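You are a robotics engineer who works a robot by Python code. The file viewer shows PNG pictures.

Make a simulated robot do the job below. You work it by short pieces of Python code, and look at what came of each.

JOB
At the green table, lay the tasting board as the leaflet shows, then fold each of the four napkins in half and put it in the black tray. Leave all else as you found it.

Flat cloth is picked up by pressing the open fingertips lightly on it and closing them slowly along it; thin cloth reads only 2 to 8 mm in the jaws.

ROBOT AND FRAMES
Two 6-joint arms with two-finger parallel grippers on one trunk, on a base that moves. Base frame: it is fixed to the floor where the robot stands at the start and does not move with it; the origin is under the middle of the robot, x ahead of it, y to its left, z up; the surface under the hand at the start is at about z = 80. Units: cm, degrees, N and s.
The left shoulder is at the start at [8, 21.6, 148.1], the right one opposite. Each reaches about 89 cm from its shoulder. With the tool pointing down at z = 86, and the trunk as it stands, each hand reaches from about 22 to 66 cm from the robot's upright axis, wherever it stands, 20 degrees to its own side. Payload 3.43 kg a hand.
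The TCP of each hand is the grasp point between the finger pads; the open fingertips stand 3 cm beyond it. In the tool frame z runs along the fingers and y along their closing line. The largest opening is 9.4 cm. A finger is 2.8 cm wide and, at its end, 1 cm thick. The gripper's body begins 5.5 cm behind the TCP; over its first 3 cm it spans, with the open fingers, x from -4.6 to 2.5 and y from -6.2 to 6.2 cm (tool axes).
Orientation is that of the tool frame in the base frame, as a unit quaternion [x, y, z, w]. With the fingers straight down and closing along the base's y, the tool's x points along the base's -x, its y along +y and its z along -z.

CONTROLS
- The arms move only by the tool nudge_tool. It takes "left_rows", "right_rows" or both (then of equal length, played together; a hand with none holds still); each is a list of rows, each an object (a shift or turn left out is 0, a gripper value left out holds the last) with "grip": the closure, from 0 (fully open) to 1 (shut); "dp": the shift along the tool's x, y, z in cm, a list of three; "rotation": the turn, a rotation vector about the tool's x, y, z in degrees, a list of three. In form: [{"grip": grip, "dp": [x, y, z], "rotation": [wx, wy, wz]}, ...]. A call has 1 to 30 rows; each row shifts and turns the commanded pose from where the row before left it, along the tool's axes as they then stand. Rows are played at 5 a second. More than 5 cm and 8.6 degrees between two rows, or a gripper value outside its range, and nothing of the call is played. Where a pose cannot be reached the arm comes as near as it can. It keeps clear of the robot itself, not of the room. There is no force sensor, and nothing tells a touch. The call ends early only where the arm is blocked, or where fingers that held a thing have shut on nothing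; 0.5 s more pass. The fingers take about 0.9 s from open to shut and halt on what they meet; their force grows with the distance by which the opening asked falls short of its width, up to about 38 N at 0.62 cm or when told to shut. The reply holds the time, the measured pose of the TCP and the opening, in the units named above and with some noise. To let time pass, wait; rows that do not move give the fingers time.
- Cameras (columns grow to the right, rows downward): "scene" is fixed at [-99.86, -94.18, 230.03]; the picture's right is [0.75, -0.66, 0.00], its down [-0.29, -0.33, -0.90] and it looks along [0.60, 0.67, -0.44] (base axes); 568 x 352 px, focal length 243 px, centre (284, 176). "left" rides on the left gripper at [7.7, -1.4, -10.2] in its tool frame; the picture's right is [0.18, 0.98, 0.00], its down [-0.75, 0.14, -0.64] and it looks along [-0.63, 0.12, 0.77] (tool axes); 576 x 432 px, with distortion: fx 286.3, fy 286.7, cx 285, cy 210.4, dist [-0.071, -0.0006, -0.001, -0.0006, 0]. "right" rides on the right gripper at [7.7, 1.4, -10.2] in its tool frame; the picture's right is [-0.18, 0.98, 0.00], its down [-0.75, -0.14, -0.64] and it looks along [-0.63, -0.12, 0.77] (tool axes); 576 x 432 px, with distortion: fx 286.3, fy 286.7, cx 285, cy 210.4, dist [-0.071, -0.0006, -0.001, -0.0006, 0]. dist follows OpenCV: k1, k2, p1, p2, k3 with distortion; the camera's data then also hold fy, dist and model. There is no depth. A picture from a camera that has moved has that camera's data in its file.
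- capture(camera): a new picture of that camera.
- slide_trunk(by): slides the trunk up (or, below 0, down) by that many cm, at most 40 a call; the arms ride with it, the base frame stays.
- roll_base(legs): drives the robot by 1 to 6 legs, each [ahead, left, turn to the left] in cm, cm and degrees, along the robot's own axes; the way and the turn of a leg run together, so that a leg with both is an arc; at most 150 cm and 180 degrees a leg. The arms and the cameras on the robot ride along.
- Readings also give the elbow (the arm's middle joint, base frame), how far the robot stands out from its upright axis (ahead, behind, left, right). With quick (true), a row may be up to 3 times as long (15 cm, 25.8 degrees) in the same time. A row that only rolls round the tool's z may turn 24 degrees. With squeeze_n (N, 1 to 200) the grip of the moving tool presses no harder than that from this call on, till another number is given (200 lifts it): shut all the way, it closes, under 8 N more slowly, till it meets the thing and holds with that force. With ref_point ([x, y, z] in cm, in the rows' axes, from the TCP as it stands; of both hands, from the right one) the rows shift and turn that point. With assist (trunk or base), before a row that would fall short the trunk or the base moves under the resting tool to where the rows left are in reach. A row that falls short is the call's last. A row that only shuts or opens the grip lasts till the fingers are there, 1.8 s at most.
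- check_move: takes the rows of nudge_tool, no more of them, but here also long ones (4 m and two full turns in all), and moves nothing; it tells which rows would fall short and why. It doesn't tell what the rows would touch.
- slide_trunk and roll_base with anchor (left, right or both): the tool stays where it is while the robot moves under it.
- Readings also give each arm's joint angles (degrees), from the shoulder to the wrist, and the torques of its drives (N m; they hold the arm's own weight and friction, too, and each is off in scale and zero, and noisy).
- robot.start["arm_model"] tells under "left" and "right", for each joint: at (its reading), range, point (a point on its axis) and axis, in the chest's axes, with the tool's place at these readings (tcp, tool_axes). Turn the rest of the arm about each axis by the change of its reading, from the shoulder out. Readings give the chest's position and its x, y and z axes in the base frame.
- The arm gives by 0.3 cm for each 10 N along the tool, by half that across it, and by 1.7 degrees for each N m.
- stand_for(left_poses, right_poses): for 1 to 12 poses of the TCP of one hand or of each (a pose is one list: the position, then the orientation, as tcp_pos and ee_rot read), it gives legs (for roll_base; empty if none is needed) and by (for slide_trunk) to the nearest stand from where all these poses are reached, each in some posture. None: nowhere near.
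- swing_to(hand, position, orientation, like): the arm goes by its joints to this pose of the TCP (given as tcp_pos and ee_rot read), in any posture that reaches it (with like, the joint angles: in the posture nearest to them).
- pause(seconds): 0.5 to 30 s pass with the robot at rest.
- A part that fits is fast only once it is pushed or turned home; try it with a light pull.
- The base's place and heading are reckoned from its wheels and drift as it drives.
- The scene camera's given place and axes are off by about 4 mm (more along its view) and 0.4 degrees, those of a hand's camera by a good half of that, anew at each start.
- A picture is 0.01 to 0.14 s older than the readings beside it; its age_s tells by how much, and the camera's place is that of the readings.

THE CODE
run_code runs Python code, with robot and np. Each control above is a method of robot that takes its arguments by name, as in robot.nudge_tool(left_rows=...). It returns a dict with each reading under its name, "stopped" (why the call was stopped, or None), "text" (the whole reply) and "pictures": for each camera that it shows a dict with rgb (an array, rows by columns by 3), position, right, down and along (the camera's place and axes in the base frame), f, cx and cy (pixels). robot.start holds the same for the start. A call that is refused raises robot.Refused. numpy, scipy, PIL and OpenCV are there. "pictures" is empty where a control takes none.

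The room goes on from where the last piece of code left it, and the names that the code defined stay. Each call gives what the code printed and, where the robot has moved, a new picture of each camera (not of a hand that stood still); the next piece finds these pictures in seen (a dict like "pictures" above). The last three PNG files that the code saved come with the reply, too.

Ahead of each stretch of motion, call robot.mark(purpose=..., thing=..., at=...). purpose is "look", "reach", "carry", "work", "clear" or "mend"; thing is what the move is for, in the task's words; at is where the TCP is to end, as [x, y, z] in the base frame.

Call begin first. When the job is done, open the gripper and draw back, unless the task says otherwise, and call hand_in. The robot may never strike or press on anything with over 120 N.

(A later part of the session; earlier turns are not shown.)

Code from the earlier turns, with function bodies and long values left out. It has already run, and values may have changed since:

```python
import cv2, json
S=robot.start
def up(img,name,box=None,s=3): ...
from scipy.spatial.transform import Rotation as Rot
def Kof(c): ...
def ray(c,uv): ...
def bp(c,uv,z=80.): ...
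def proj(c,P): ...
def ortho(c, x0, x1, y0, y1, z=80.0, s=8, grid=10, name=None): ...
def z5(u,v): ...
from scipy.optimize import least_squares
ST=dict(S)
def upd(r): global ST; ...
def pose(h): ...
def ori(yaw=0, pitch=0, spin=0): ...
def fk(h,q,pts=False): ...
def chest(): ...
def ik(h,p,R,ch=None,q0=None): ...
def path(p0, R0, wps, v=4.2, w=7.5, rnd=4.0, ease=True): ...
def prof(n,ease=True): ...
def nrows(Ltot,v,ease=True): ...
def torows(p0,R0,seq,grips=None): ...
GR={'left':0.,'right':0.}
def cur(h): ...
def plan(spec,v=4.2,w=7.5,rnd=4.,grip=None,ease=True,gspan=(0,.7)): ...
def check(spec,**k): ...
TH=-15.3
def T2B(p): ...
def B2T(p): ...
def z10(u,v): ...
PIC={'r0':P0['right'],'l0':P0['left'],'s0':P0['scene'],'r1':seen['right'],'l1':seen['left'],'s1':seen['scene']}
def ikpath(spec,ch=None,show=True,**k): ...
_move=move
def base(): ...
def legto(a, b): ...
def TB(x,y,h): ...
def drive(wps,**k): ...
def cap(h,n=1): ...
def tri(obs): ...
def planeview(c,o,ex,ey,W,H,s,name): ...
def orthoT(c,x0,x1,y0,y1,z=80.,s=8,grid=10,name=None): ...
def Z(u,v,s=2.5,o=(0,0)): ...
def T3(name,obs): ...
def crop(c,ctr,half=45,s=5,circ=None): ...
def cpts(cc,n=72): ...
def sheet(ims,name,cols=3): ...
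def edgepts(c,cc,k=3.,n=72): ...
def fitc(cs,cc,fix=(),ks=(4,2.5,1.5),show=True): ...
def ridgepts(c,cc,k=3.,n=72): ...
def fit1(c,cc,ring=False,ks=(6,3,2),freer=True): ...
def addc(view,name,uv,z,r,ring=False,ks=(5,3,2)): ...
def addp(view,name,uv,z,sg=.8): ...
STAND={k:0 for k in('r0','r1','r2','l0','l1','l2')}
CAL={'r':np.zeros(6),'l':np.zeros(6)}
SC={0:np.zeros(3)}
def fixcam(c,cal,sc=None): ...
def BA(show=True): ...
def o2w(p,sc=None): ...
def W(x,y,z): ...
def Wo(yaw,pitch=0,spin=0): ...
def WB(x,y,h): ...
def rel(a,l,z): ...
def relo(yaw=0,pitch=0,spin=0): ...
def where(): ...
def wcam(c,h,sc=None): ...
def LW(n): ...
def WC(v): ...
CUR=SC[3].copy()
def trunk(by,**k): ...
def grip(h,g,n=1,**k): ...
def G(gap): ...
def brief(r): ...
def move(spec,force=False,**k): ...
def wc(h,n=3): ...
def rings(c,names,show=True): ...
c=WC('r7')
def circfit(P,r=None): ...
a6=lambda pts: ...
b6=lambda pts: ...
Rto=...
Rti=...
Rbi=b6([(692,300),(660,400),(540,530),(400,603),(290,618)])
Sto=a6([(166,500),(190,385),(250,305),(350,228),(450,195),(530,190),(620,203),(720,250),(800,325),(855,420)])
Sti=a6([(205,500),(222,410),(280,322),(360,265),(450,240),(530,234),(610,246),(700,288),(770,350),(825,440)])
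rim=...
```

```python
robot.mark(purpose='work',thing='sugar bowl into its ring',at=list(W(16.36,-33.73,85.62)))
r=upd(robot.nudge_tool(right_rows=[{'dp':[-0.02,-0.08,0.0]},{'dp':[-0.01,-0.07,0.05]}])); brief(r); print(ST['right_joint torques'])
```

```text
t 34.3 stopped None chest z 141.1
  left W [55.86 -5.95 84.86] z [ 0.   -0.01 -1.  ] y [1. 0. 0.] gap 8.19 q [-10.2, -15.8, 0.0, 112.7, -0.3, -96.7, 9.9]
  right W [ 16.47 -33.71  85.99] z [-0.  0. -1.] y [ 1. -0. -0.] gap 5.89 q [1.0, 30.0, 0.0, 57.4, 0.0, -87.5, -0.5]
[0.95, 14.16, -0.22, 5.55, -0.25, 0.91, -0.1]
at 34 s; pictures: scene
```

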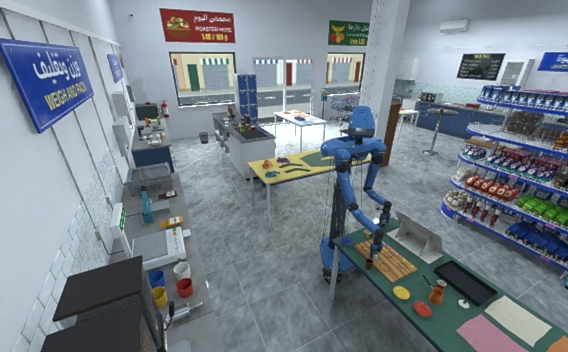

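```python
def marks(c,pts,ctr,half,s):
    a=crop(c,ctr,half,s); u,v=int(round(ctr[0])),int(round(ctr[1]))
    for q in proj(c,pts): cv2.circle(a,(int(round((q[0]-u+half+.5)*s-.5)),int(round((q[1]-v+half+.5)*s-.5))),2,(255,0,255),-1)
    return a
ims=[]
for v,n in[('r6','c3'),('r6','c2'),('l6','c3'),('r0','c1'),('r0','c2'),('r3','c3')]:
    c=WC(v); p=LW(n); ctr=proj(c,p)[0]
    ims.append(marks(c,[[p[0],p[1],z] for z in(81.2,80.0,79.6)],ctr,20,12))
sheet(ims,'a.png',3)
ims=[]
for v in('r2','l2','l3','r6','l6','l5'):
    c=WC(v); ims.append(crop(c,proj(c,[44.66,-8.6,81.5])[0],34,7,[[44.66,-8.6,84.7,2.87],[44.66,-8.6,80.0,2.85]]))
sheet(ims,'b.png',3)
```

```text
at 34 s; pictures: a.png, b.png
```

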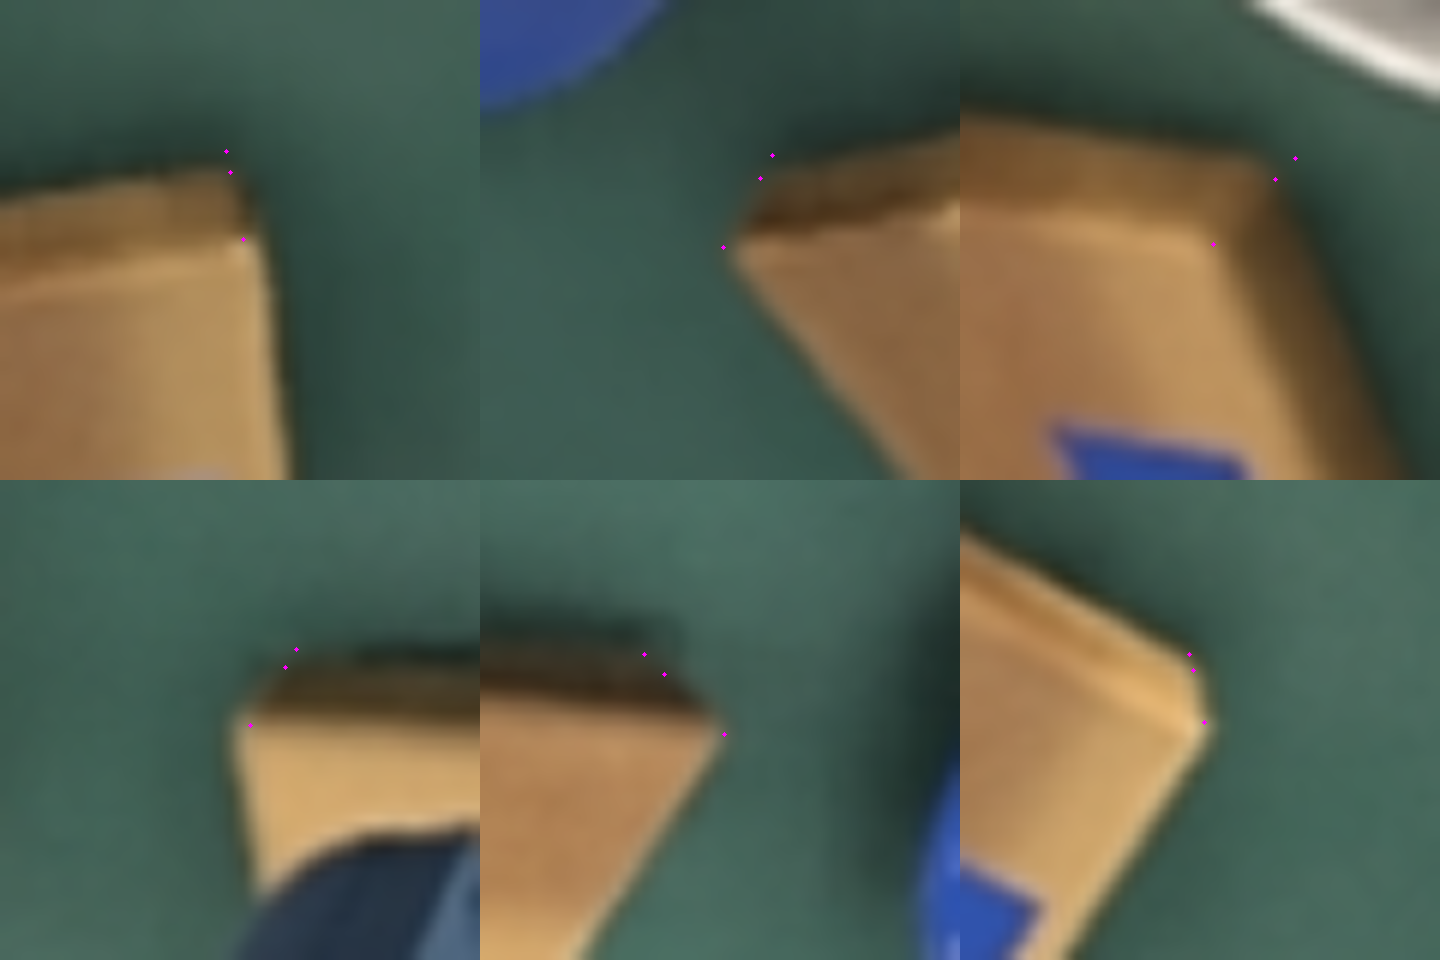

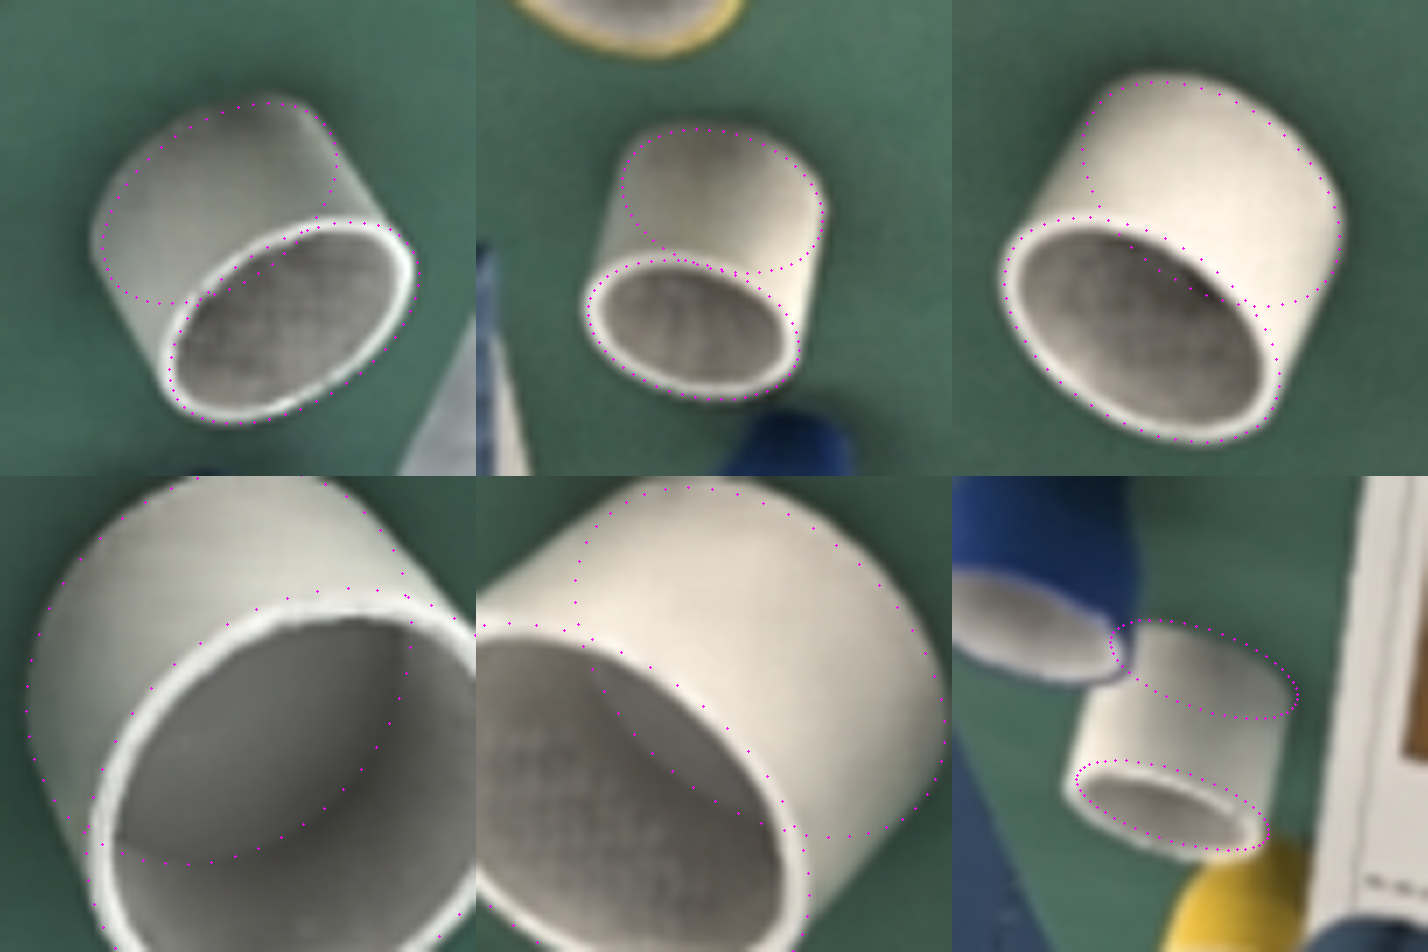

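```python
ZT=79.65; ZB=81.2
robot.mark(purpose='clear',thing='sugar bowl (left hand grips the blue cup)',at=list(W(16.4,-33.7,93)))
r=upd(robot.nudge_tool(right_rows=[{'grip':G(8.0)}],left_rows=[{'grip':1}],squeeze_n=10)); GR['right']=G(8.0); GR['left']=1; brief(r)
c=wc('left'); print('cup',fit1(c,[55.8,-6.05,85.0,2.62],ks=(8,3,2)))
tb=np.array([5.4,-39.3])
robot.mark(purpose='reach',thing='tumbler',at=list(W(*tb,86)))
r=move({'right':[(W(16.45,-33.7,93),Wo(-90,4)),(W(tb[0],tb[1]+.6,93),Wo(-90,13))],'left':[(W(55.85,-5.95,91),None),(W(58,-1,96),Wo(-90))]},v=3.2,rnd=2.5)
```

```text
t 36.5 stopped None chest z 141.09
  left W [55.83 -6.08 84.82] z [ 0. -0. -1.] y [1. 0. 0.] gap 5.79 q [-10.0, -15.8, 0.0, 112.7, -0.2, -96.6, 9.8]
  right W [ 16.32 -33.76  85.57] z [-0.  0. -1.] y [ 1. -0. -0.] gap 8.0 q [1.0, 30.0, 0.0, 56.8, -0.1, -86.9, -0.6]
cup (array([55.81, -6.09, 85.  ,  2.6 ]), 70)
right 9 rows maxerr 0.0 margin [ 94.  92.  58. 161.  18. 160.] end [ 13.  32.   0.  66.   3. -85. -12.]
left 9 rows maxerr 0.19 margin [ 97.  44.  10. 164.   0. 162.] end [  -6.  -22.    0.  137.   -0. -115.    6.]
Traceback (most recent call last):
  File "code26", line 8, in <module>
    r=move({'right':[(W(16.45,-33.7,93),Wo(-90,4)),(W(tb[0],tb[1]+.6,93),Wo(-90,13))],'left':[(W(55.85,-5.95,91),None),(W(58,-1,96),Wo(-90))]},v=3.2,rnd=2.5)
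  File "code18", line 16, in move
    if not ikpath(spec,**pk) and not force: raise Exception('not reachable')
                                            ^^^^^^^^^^^^^^^^^^^^^^^^^^^^^^^^
Exception: not reachable
at 37 s; pictures: scene, right, left
```

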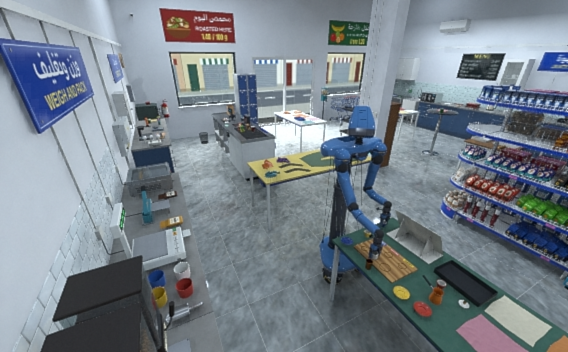

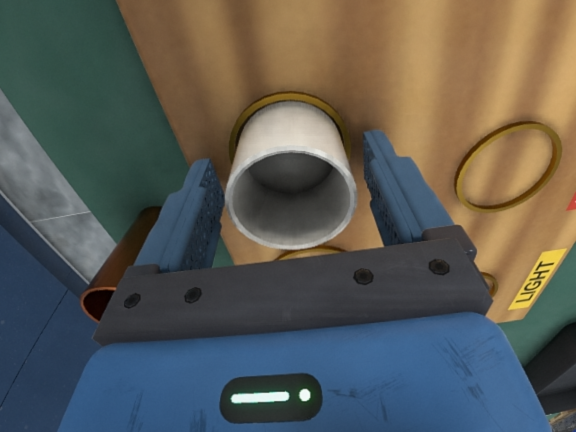

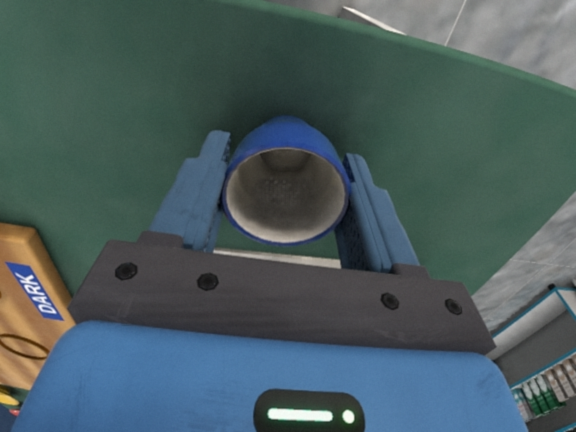

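```python
r=move({'right':[(W(16.35,-33.75,93),Wo(-90,4)),(W(tb[0],tb[1]+.6,93),Wo(-90,13))],'left':[(W(55.85,-6.05,90),None),(W(58,-4,93.5),Wo(-90))]},v=3.2,rnd=2.5)
PIC['r8']=cap('right',4); STAND['r8']=3; c=WC('r8')
o=fit1(c,[5.4,-39.3,87.3,2.48],ks=(8,3,2)); print('tumbler inner',o)
o2=fit1(c,[16.5,-33.7,86.25,2.85],ks=(8,3,2)); print('sugar',o2)
sheet([crop(c,proj(c,o[0][:3]-[0,0,2])[0],90,4,[o[0],[*o[0][:2],ZT,2.25]]),crop(c,proj(c,[16.5,-33.7,84])[0],90,4,[o2[0],[16.5,-33.7,81.6,3.05]])],'a.png',2)
```

```text
right 8 rows maxerr 0.0 margin [ 94.  92.  58. 161.  19. 160.] end [ 13.  32.   0.  66.   3. -85. -12.]
left 8 rows maxerr 0.0 margin [ 97.  48.  17. 164.   3. 162.] end [  -6.  -18.    0.  130.   -0. -112.    5.]
t 38.7 stopped None chest z 141.09
  left W [57.99 -4.04 93.5 ] z [-0.    0.01 -1.  ] y [ 1.  0. -0.] gap 5.79 q [-5.3, -17.3, 0.0, 129.6, 0.2, -112.6, 5.2]
  right W [  5.38 -38.68  92.95] z [ 0.   -0.23 -0.97] y [1. 0. 0.] gap 8.0 q [12.7, 32.0, 0.0, 65.8, 2.8, -85.0, -12.3]
tumbler inner (array([  5.5 , -39.4 ,  87.3 ,   2.54]), 68)
sugar (array([ 16.56, -33.76,  86.25,   2.91]), 30)
at 39 s; pictures: scene, right, left, a.png
```

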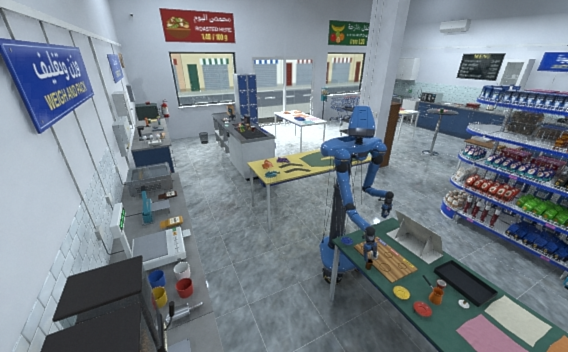

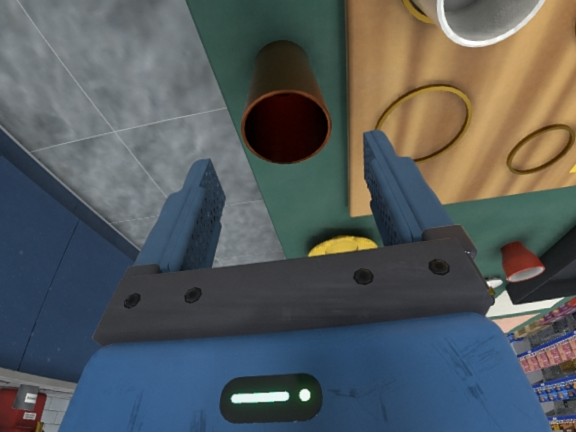

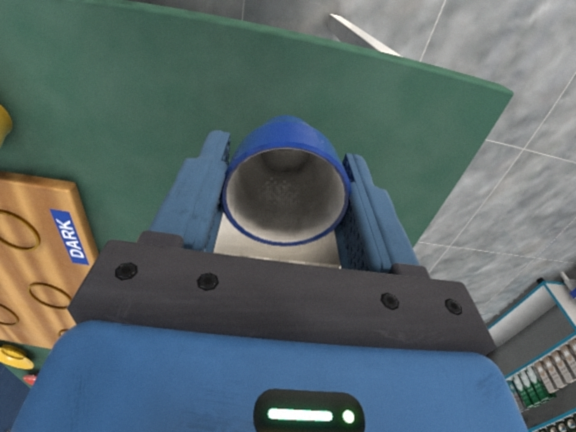

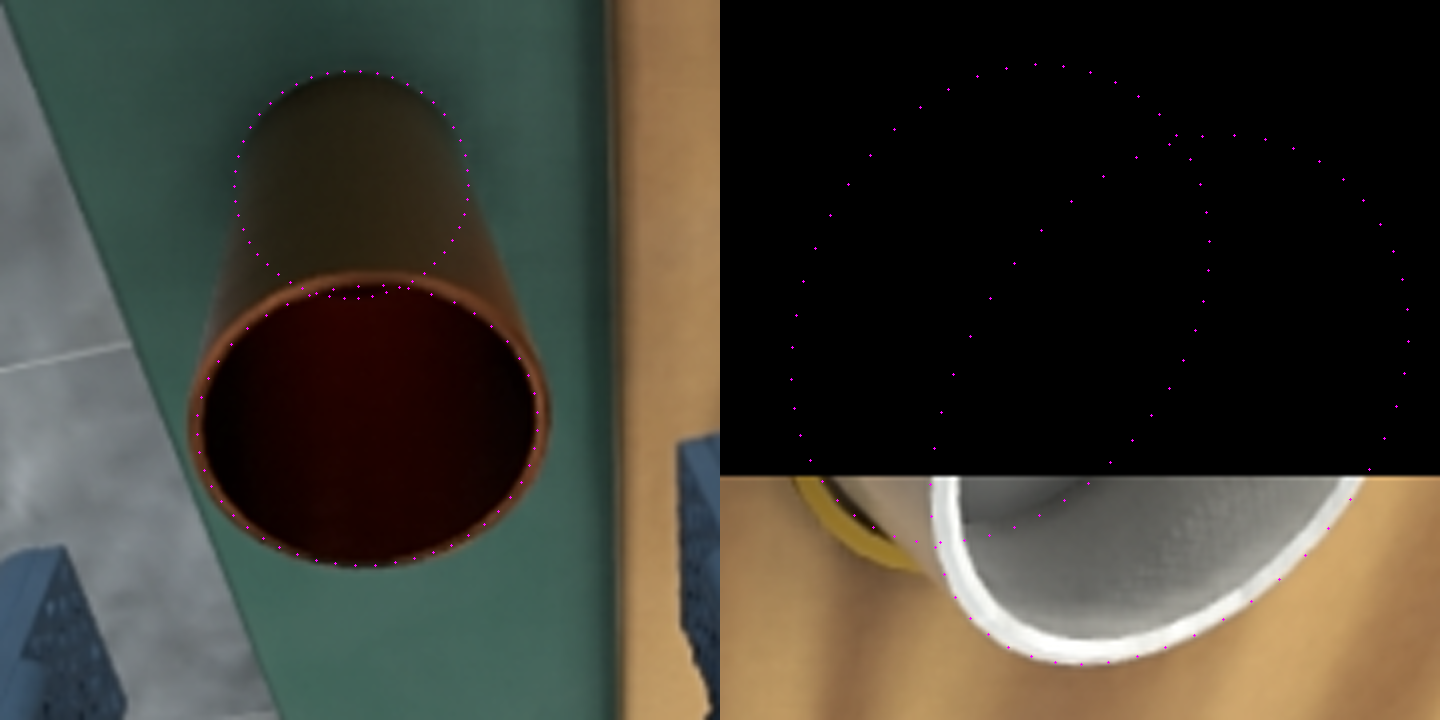

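```python
r=move({'right':[(W(5.42,-39.38,86.2),Wo(-90,13))]},v=2.6)
grip('right',1,squeeze_n=10)
c=wc('right'); pk=o2w(pose('right')[0]); o=fit1(c,[5.5,-39.35,87.3,2.54],ks=(8,3,2)); print(o,pk)
sheet([crop(c,proj(c,o[0][:3]-[0,0,2])[0],110,4,[o[0],[*o[0][:2],ZT,2.25]])],'a.png',1)
rt=LW('ringT'); print(rt)
robot.mark(purpose='carry',thing='tumbler',at=list(W(rt[0],rt[1],87.8)))
r=move({'right':[(W(5.42,-38.5,94.5),None),(W(10,-27,94.5),None),(W(rt[0],rt[1],94),None),(W(rt[0],rt[1],91),Wo(-90,13))]},v=3.4,rnd=3)
PIC['r9']=cap('right',4); STAND['r9']=3; c=WC('r9'); p=o2w(pose('right')[0]); d=p-pk
o3=fit1(c,o[0]+[*d,0],ks=(8,3,2)); print(o3,o[0][:3]+d)
sheet([crop(c,(288,110),110,5,[o3[0],[*o3[0][:2],ZT+d[2],2.25],[rt[0]+.1,rt[1],81.6,2.72]])],'b.png',1)
```

```text
right 4 rows maxerr 0.0 margin [ 94.  89.  46. 161.  32. 159.] end [ 12.  35.   0.  48.   3. -70. -13.]
t 40.0 stopped None chest z 141.09
  left W [57.98 -4.05 93.49] z [-0.    0.01 -1.  ] y [ 1.  0. -0.] gap 5.79 q [-5.4, -17.3, 0.0, 129.6, 0.2, -112.6, 5.2]
  right W [  5.43 -39.3   86.22] z [ 0.   -0.23 -0.97] y [1. 0. 0.] gap 8.0 q [12.5, 34.9, 0.0, 48.6, 2.9, -70.7, -12.9]
grip right None gap 5.34 [  5.47 -39.37  86.22]
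(array([  5.56, -39.44,  87.3 ,   2.51]), 57) [  5.47 -39.37  86.22]
[ 16.45 -22.72  81.38]
right 12 rows maxerr 0.0 margin [ 94.  69.  40. 161.  16. 159.] end [  1.   3.   0. 104.   0. -94.  -1.]
t 45.4 stopped None chest z 141.09
  left W [57.99 -4.04 93.49] z [-0.    0.01 -1.  ] y [ 1.  0. -0.] gap 5.79 q [-5.4, -17.3, 0.0, 129.6, 0.2, -112.6, 5.2]
  right W [ 16.49 -22.78  91.  ] z [ 0.   -0.22 -0.97] y [1. 0. 0.] gap 5.34 q [1.1, 3.3, 0.0, 103.9, 0.2, -94.3, -0.8]
(array([ 16.59, -22.84,  92.08,   2.5 ]), 57) [ 16.58 -22.85  92.08]
at 45 s; pictures: scene, right, a.png, b.png
```

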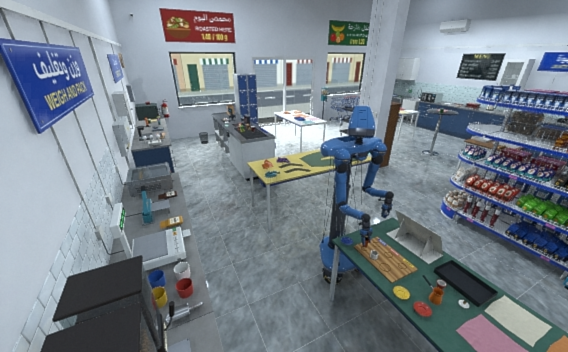

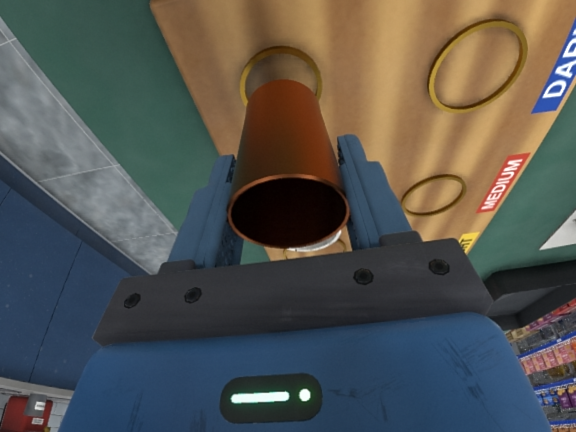

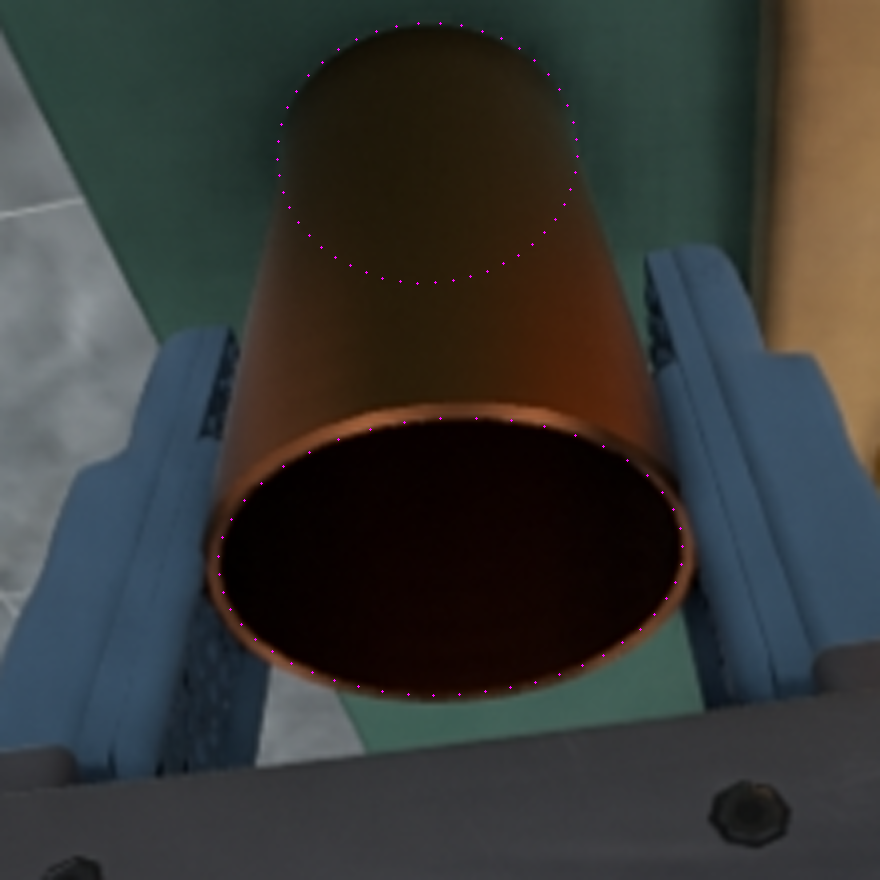

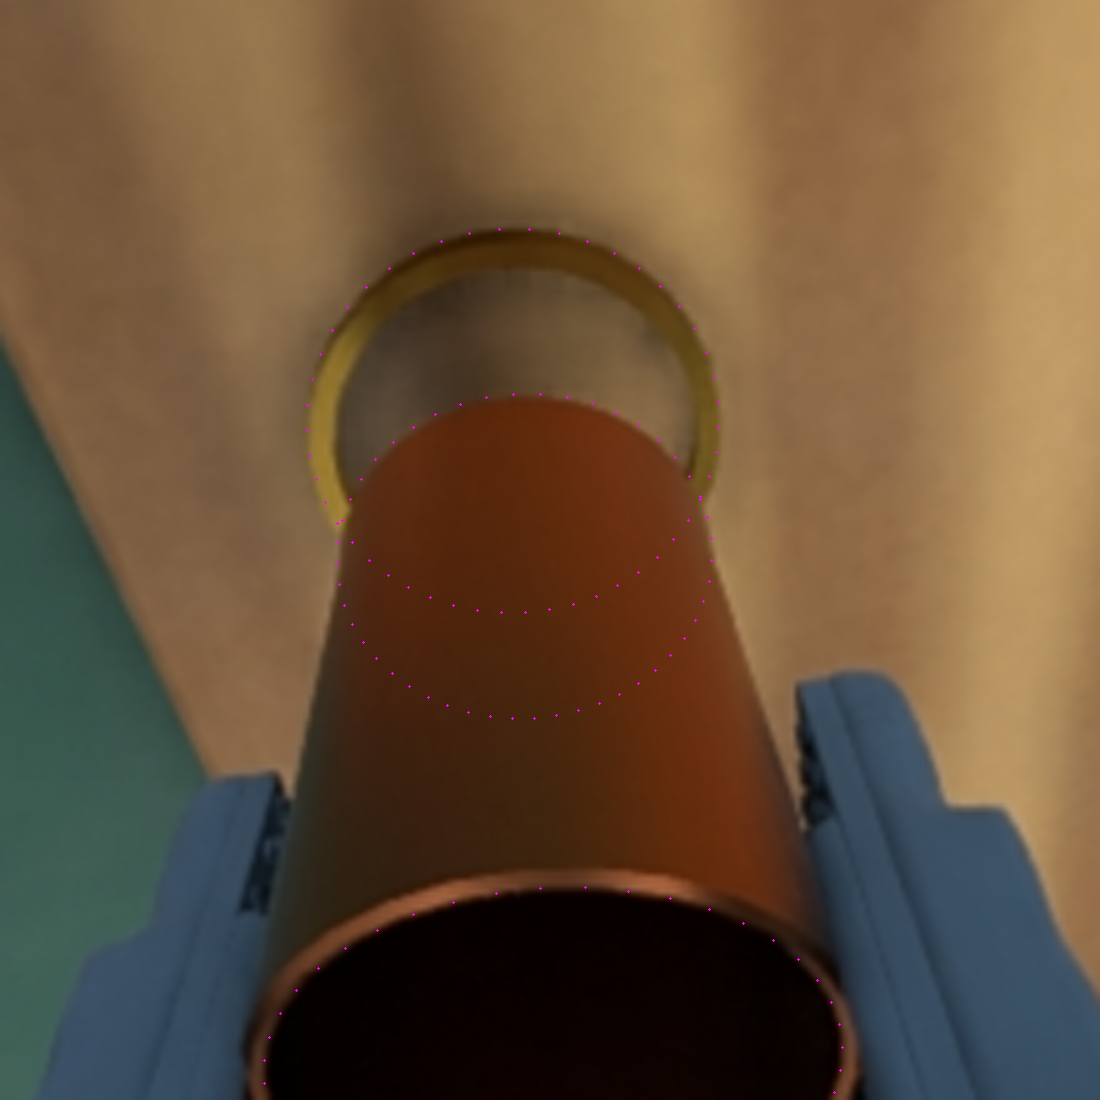

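```python
e5=lambda pts,ctr,half,s:[Z(u,v,s,(ctr[0]-half,ctr[1]-half)) for u,v in pts]
print(circfit(bp(c,e5([(336,430),(352,355),(420,290),(520,266),(600,283),(665,335),(693,420)],(288,110),110,5),81.6)))
r=move({'right':[(W(16.45,-22.76,87.68),Wo(-90,13))]},v=1.4)
print(ST['right_joint torques'])
```

```text
(array([ 16.56, -22.8 ,   2.38]), np.float64(0.03))
right 4 rows maxerr 0.0 margin [106.  69.  44. 164.  22. 171.] end [  1.   3.   0.  99.   0. -88.  -1.]
t 46.6 stopped None chest z 141.1
  left W [57.99 -4.   93.5 ] z [-0.    0.01 -1.  ] y [ 1.  0. -0.] gap 5.79 q [-5.4, -17.3, 0.0, 129.6, 0.2, -112.6, 5.2]
  right W [ 16.45 -22.74  87.81] z [-0.   -0.23 -0.97] y [ 1.   -0.01 -0.  ] gap 5.34 q [1.1, 2.6, 0.0, 98.9, 0.0, -88.5, -0.3]
[-0.53, 7.88, -0.23, 6.32, -0.03, 0.22, -0.08]
at 47 s; pictures: scene, right
```

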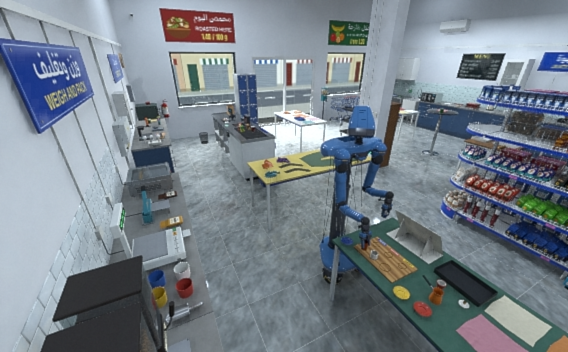

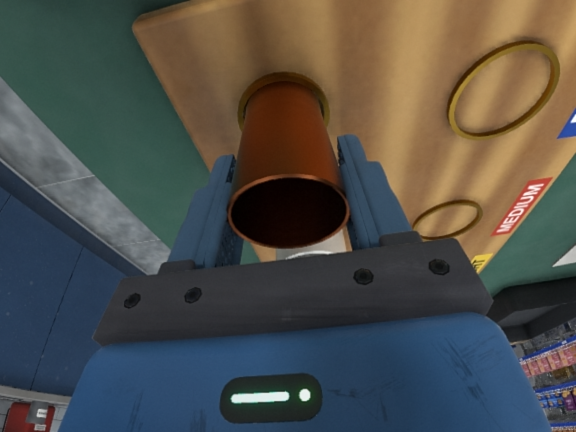

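```python
robot.mark(purpose='clear',thing='tumbler',at=list(W(14,-16,99)))
grip('right',G(7.6))
r=move({'right':[(W(16.45,-21.4,94),Wo(-90,13)),(W(12,-17,99),Wo(-90,16))]},v=3.4,rnd=2.5,grip={'right':G(8.4)},gspan=(.5,1))
def toolcam(h):
    c=dict(PIC[h[0]+'0']); p=np.array(S[h+'_tcp_pos']); R=Rot.from_quat(S[h+'_ee_rot'])
    c=fixcam(c,CAL[h[0]]); c['position']=R.inv().apply(c['position']-p)
    for k in('right','down','along'): c[k]=R.inv().apply(c[k])
    return c
tc=toolcam('right'); tc['rgb']=PIC['r5']['rgb']
print({k:tc[k] for k in('position','right','down','along')})
def gridview(c,o,ex,ey,W_,H_,s):
    im=planeview(c,np.array(o,float),np.array(ex,float),np.array(ey,float),W_,H_,s,'tmp.jpg').copy()
    for i in range(W_+1): cv2.line(im,(i*s,0),(i*s,H_*s),(255,255,0),1)
    for i in range(H_+1): cv2.line(im,(0,i*s),(W_*s,i*s),(255,255,0),1)
    return im
tc['rgb']=np.clip(PIC['l5']['rgb']*0+PIC['r6']['rgb']*1.6,0,255).astype('u1')
sheet([gridview(tc,[-3,-4.7,-5],[1,0,0],[0,0,1],6,9,70),gridview(tc,[-3,4.7,-5],[1,0,0],[0,0,1],6,9,70),gridview(tc,[1,-8,-5],[0,1,0],[0,0,1],6,9,70)],'a.png',3)
```

```text
grip right None gap 7.55 [ 16.45 -22.75  87.67]
right 7 rows maxerr 0.0 margin [ 97.  63.  22. 161.   8. 164.] end [  10.   -3.    0.  125.    3. -107.   -8.]
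t 49.4 stopped None chest z 141.09
  left W [57.99 -4.04 93.49] z [-0.  0. -1.] y [ 1.  0. -0.] gap 5.79 q [-5.4, -17.3, 0.0, 129.6, 0.2, -112.6, 5.2]
  right W [ 12.04 -16.97  98.97] z [-0.   -0.27 -0.96] y [ 1.  0. -0.] gap 8.35 q [9.5, -2.8, 0.0, 125.3, 2.5, -106.7, -8.2]
{'position': array([  7.9 ,   1.38, -10.4 ]), 'right': array([-0.19,  0.98, -0.  ]), 'down': array([-0.75, -0.14, -0.64]), 'along': array([-0.63, -0.12,  0.77])}
at 49 s; pictures: scene, right, a.png
```

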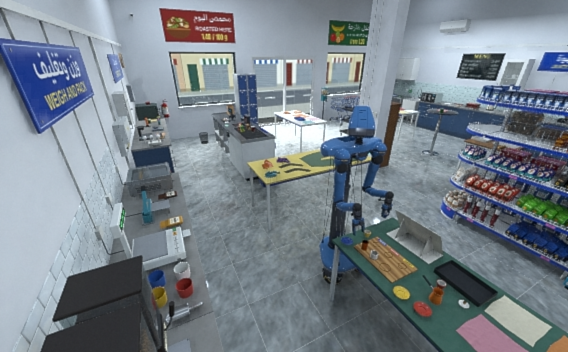

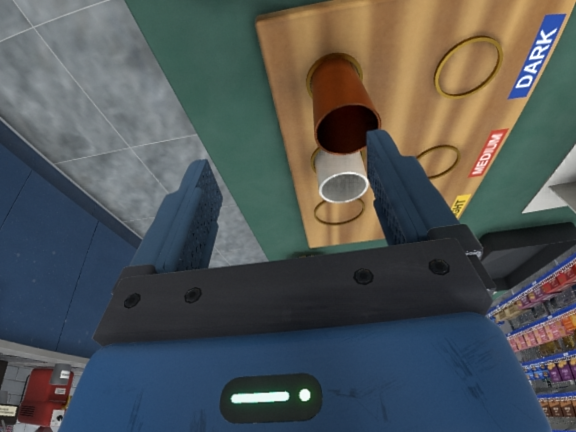

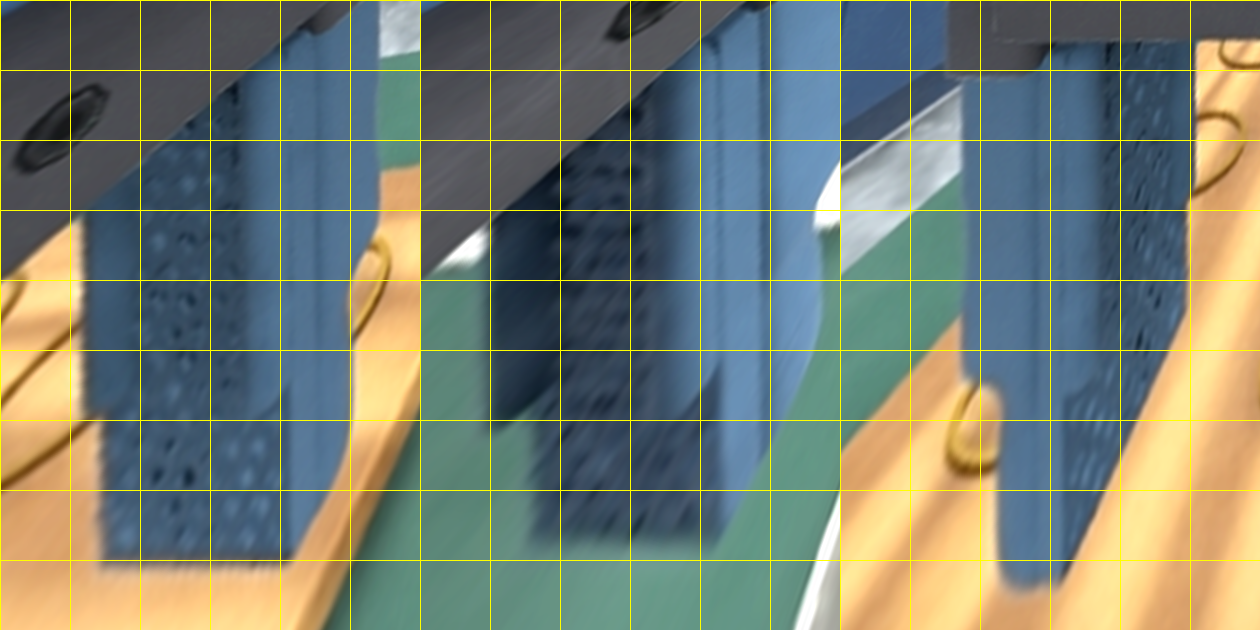

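```python
c=PIC['s3']; b3=o2w([61.85,57.21,0],SC[1]); h3=-49.77+SC[1][2]-TH
def torel(uv,z):
    p=B2T(bp(c,Z(*uv,4,(210,130)),z)); return Rot.from_euler('z',-h3,degrees=True).apply(p-[b3[0],b3[1],0])
print('wheel FR',torel((398,572),10),torel((436,565),10),torel((398,600),3),'rear',torel((280,510),10))
for z in (22,28):
    print(z,[torel(u,z)[:2] for u in[(430,540),(447,500),(445,430),(400,553),(350,415),(266,465),(414,510),(443,447),(287,484),(325,475)]])
for z in (140,150): print(z,[torel(u,z)[:2] for u in[(352,100),(375,95)]])
sp={'left':[(rel(26,34,93.5),relo(20)),(rel(18,43,93.5),relo(30))],'right':[(rel(46,-29,99),relo(-3,0,0)*Rot.from_euler('z',-88,degrees=True)*Rot.from_euler('y',8,degrees=True))]}
sp['right']=[(rel(47,-29,98),relo(85,8))]
print(ikpath(sp,w=8.4))
```

```text
wheel FR [ 11.4  -20.68  10.  ] [ 21.9  -16.34  10.  ] [ 12.   -24.23   3.  ] rear [-25.91  -3.06  10.  ]
22 [array([ 19.6 , -18.97]), array([23.75, -2.85]), array([22.09, 27.94]), array([ 11.74, -25.02]), array([-8.77, 30.09]), array([-31.21,   2.53]), array([14.51, -8.43]), array([21.76, 19.79]), array([-23.45,  -4.34]), array([-12.83,   1.32])]
28 [array([ 19.53, -24.81]), array([23.56, -9.15]), array([21.95, 20.74]), array([ 11.89, -30.68]), array([-8.03, 22.83]), array([-29.82,  -3.93]), array([ 14.58, -14.57]), array([21.62, 12.84]), array([-22.28, -10.61]), array([-11.97,  -5.11])]
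140 [array([-8.55,  9.33]), array([-3.13, 13.86])]
150 [array([ -5.71, -16.31]), array([ -0.89, -12.28])]
left 13 rows maxerr 0.0 margin [ 42.  45.  15. 164.   3. 137.] end [  65.  -17.    0.  129.   -0. -112.  -35.]
right 13 rows maxerr 1.64 margin [ 92.  64.  22. 153.   0.  76.] end [  15.    9.    0.  109.    9. -115.  -96.]
False
at 49 s; pictures: none, as the robot has not moved
```

```python
sp['right']=[(rel(45,-29,96),relo(85,4))]
robot.mark(purpose='reach',thing='coffee pot',at=list(W(25.7,-80,87.5)))
r=move(sp,w=8.4)
r=drive([WB(-28,27,-45),WB(-21,-55,0)]); where()
```

```text
left 13 rows maxerr 0.0 margin [ 42.  45.  15. 164.   3. 137.] end [  65.  -17.    0.  129.   -0. -112.  -35.]
right 13 rows maxerr 0.69 margin [ 93.  64.  22. 157.   0.  75.] end [  14.    6.    0.  110.    4. -115.  -97.]
Traceback (most recent call last):
  File "code32", line 4, in <module>
    r=move(sp,w=8.4)
  File "code18", line 16, in move
    if not ikpath(spec,**pk) and not force: raise Exception('not reachable')
                                            ^^^^^^^^^^^^^^^^^^^^^^^^^^^^^^^^
Exception: not reachable
at 49 s; pictures: none, as the robot has not moved
```

```python
sp['right']=[(rel(46,-29,96.5),relo(-10,8,95))]
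r=move(sp,w=8.4)
r=drive([WB(-28,27,-45),WB(-21,-55,0)]); where()
```

```text
left 13 rows maxerr 0.0 margin [ 42.  45.  15. 164.   3. 137.] end [  65.  -17.    0.  129.   -0. -112.  -35.]
right 13 rows maxerr 0.0 margin [ 96.  63.  22. 161.   5.  76.] end [  11.    4.    0.  114.    0. -110.  -96.]
t 51.1 stopped None chest z 141.09
  left W [69.07  0.01 93.51] z [ 0. -0. -1.] y [0.96 0.26 0.  ] gap 5.79 q [24.5, -21.3, 0.0, 132.5, -0.2, -111.1, -9.6]
  right W [ 11.03 -17.92  97.84] z [ 0.02 -0.21 -0.98] y [ 0.78  0.62 -0.12] gap 8.35 q [11.3, 0.5, 0.0, 120.1, 3.4, -108.9, -48.6]
NOTE ["left hand out of reach, approached as far as the arm can: row 6 (row 6: the arm would meet the robot's body; short by 0.8 cm and 1.0 degrees)"]
legs [[-26.2 -63.   44.6]
 [ 38.8 -75.   45. ]]
t 60.3 stopped None chest z 141.09
  left W [  6.68 -28.31  93.47] z [ 0.  0. -1.] y [-0.21  0.98  0.  ] gap 5.79 q [24.5, -21.3, 0.0, 132.5, -0.1, -111.1, -9.6]
  right W [ 21.4  -87.26  97.91] z [ 0.21  0.   -0.98] y [-0.57  0.81 -0.12] gap 8.35 q [11.3, 0.5, 0.0, 120.2, 3.4, -108.9, -48.5]
aim [ 16.2 -47.4 -12.2] got [ 14.69 -49.46 -15.  ] T [-17.29 -61.5 ] 0.30067105795695426
base W [-22.09 -57.3 ] -2.8 L [  6.68 -28.31  93.47] R [ 21.4  -87.26  97.91]
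at 60 s; pictures: scene, right, left
```

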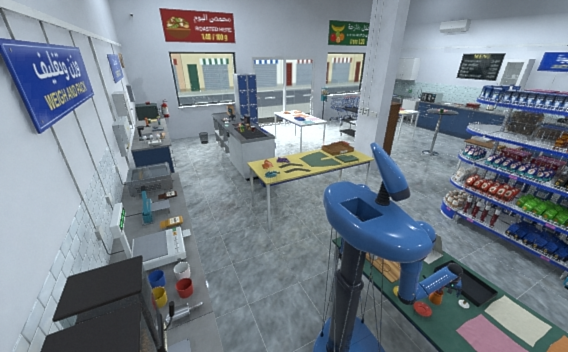

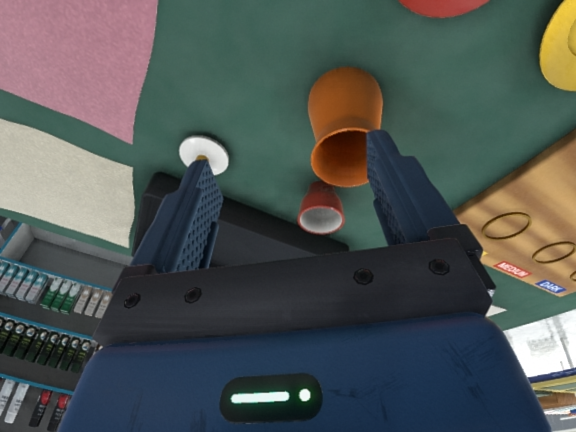

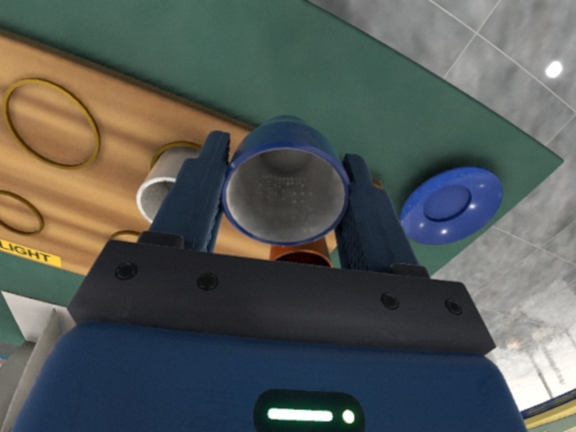

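```python
def move(spec,force=False,**k):
    pk={a:b for a,b in k.items() if a in('v','w','rnd')}
    if not ikpath(spec,**pk) and not force: raise Exception('not reachable')
    rows,_=plan(spec,**pk); t=robot.check_move(**{h+'_rows':x[:30] for h,x in rows.items()})['text']
    if 'every row is in reach' not in t and not force: raise Exception(t)
    r=_move(spec,**k)
    extra=[x for x in r['text'].split('\n') if 'joints allow' not in x and not any(x.startswith(a) for a in('t:','left_','right_','trunk travel','robot x','stands out','chest'))]
    if extra or r['stopped']: raise Exception('short: '+str(extra))
    return r
PIC['r10']=cap('right',4); PIC['l10']=cap('left',4); STAND.update(r10=4,l10=4); SC[4]=SC[3].copy()
addc('l10','ringP',(51,122),81.38,3.92,True); addc('l10','ringY',(14,212),81.38,3.03,True); addc('l10','sB',(451,205),81.55,5.15)
addp('l10','tNL',(563,160),ZT,1.0)
addc('r10','ringY',(506,226),81.38,3.03,True); addc('r10','ringR',(554,253),81.38,3.03,True); addc('r10','cupR',(321,221),84.9,2.62,ks=(3,2))
BA(); CUR=SC[4].copy(); NST=4; where()
c=WC('r10'); up(c['rgb'],'a.png',(150,50,420,250),5)
ims=[crop(WC(v),proj(WC(v),[26,-78,85])[0],h,s) for v,h,s in[('r0',60,4),('r1',60,4),('r2',60,4),('r5',30,8),('r10',80,3)]]
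sheet(ims,'b.png',3)
```

```text
cal {'r': array([ 0.01, -0.07, -0.32, -0.2 , -0.28,  0.06]), 'l': array([-0.09, -0.03,  0.17, -0.2 ,  0.14, -0.01])} 
stands {0: array([0., 0., 0.]), 1: array([-1.84,  0.19, -1.56]), 2: array([-2.76,  2.99, -3.41]), 3: array([-2.77,  2.75, -3.08]), 4: array([-2.59,  2.79, -1.66])}
c1 [ 42.1  -53.39  81.27] T [ 10.18 -58.06  81.27]
c2 [ 53.34 -13.29  81.08] T [ 10.44 -16.42  81.08]
c3 [ 80.03 -20.68  81.28] T [ 38.14 -16.5   81.28]
c4 [ 68.86 -60.79  81.28] T [ 37.95 -58.14  81.28]
cupB [ 99.8  -15.47  84.76] T [55.83 -6.26 84.76]
cupR [ 64.48 -78.39  84.75] T [ 38.37 -76.27  84.75]
cupY [ 75.28 -13.11  84.82] T [ 31.56 -10.45  84.82]
ringB [ 69.72 -25.47  81.35] T [ 29.46 -23.84  81.35]
ringP [ 51.24 -43.22  81.35] T [ 16.32 -45.84  81.35]
ringR [ 66.1  -38.53  81.35] T [ 29.41 -37.4   81.35]
ringS [ 54.41 -31.65  81.35] T [ 16.32 -33.84  81.35]
ringT [ 57.44 -21.04  81.35] T [ 16.44 -22.81  81.35]
ringY [ 62.46 -51.54  81.35] T [ 29.33 -50.9   81.35]
sB [54.52 -5.39 81.56] T [ 9.49 -8.48 81.56]
sR [ 36.7  -76.77  81.56] T [ 11.15 -82.04  81.56]
sY [ 38.49 -62.07  81.56] T [  8.99 -67.38  81.56]
st1 [ 91.97 -23.43  79.88] T [ 50.38 -16.01  79.88]
st2 [ 82.52 -64.22  79.96] T [ 52.03 -57.84  79.96]
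sugar [ 88.35 -14.9   84.59] T [44.63 -8.73 84.59]
tFL [122.26 -14.9   79.04] T [77.34  0.22 79.04]
tNL [47.78  5.29 79.6 ] T [ 0.18  0.04 79.6 ]
tumb [ 42.37 -34.1   87.29] T [  5.35 -39.39  87.29]
l0 rms 0.18 max 0.4; l1 rms 1.2 max 3.0; l10 rms 0.18 max 0.5; l2 rms 0.55 max 1.1; l3 rms 0.54 max 0.9; l6 rms 0.2 max 0.4; r0 rms 0.22 max 0.4; r1 rms 0.33 max 1.2; r10 rms 0.09 max 0.1; r2 rms 0.51 max 1.2; r3 rms 0.32 max 0.8; r5 rms 0.44 max 1.5; r6 rms 0.59 max 1.5; base W [-21.26 -58.32] -1.4 L [  6.78 -28.64  93.47] R [ 22.95 -87.2   97.91]
at 60 s; pictures: a.png, b.png
```

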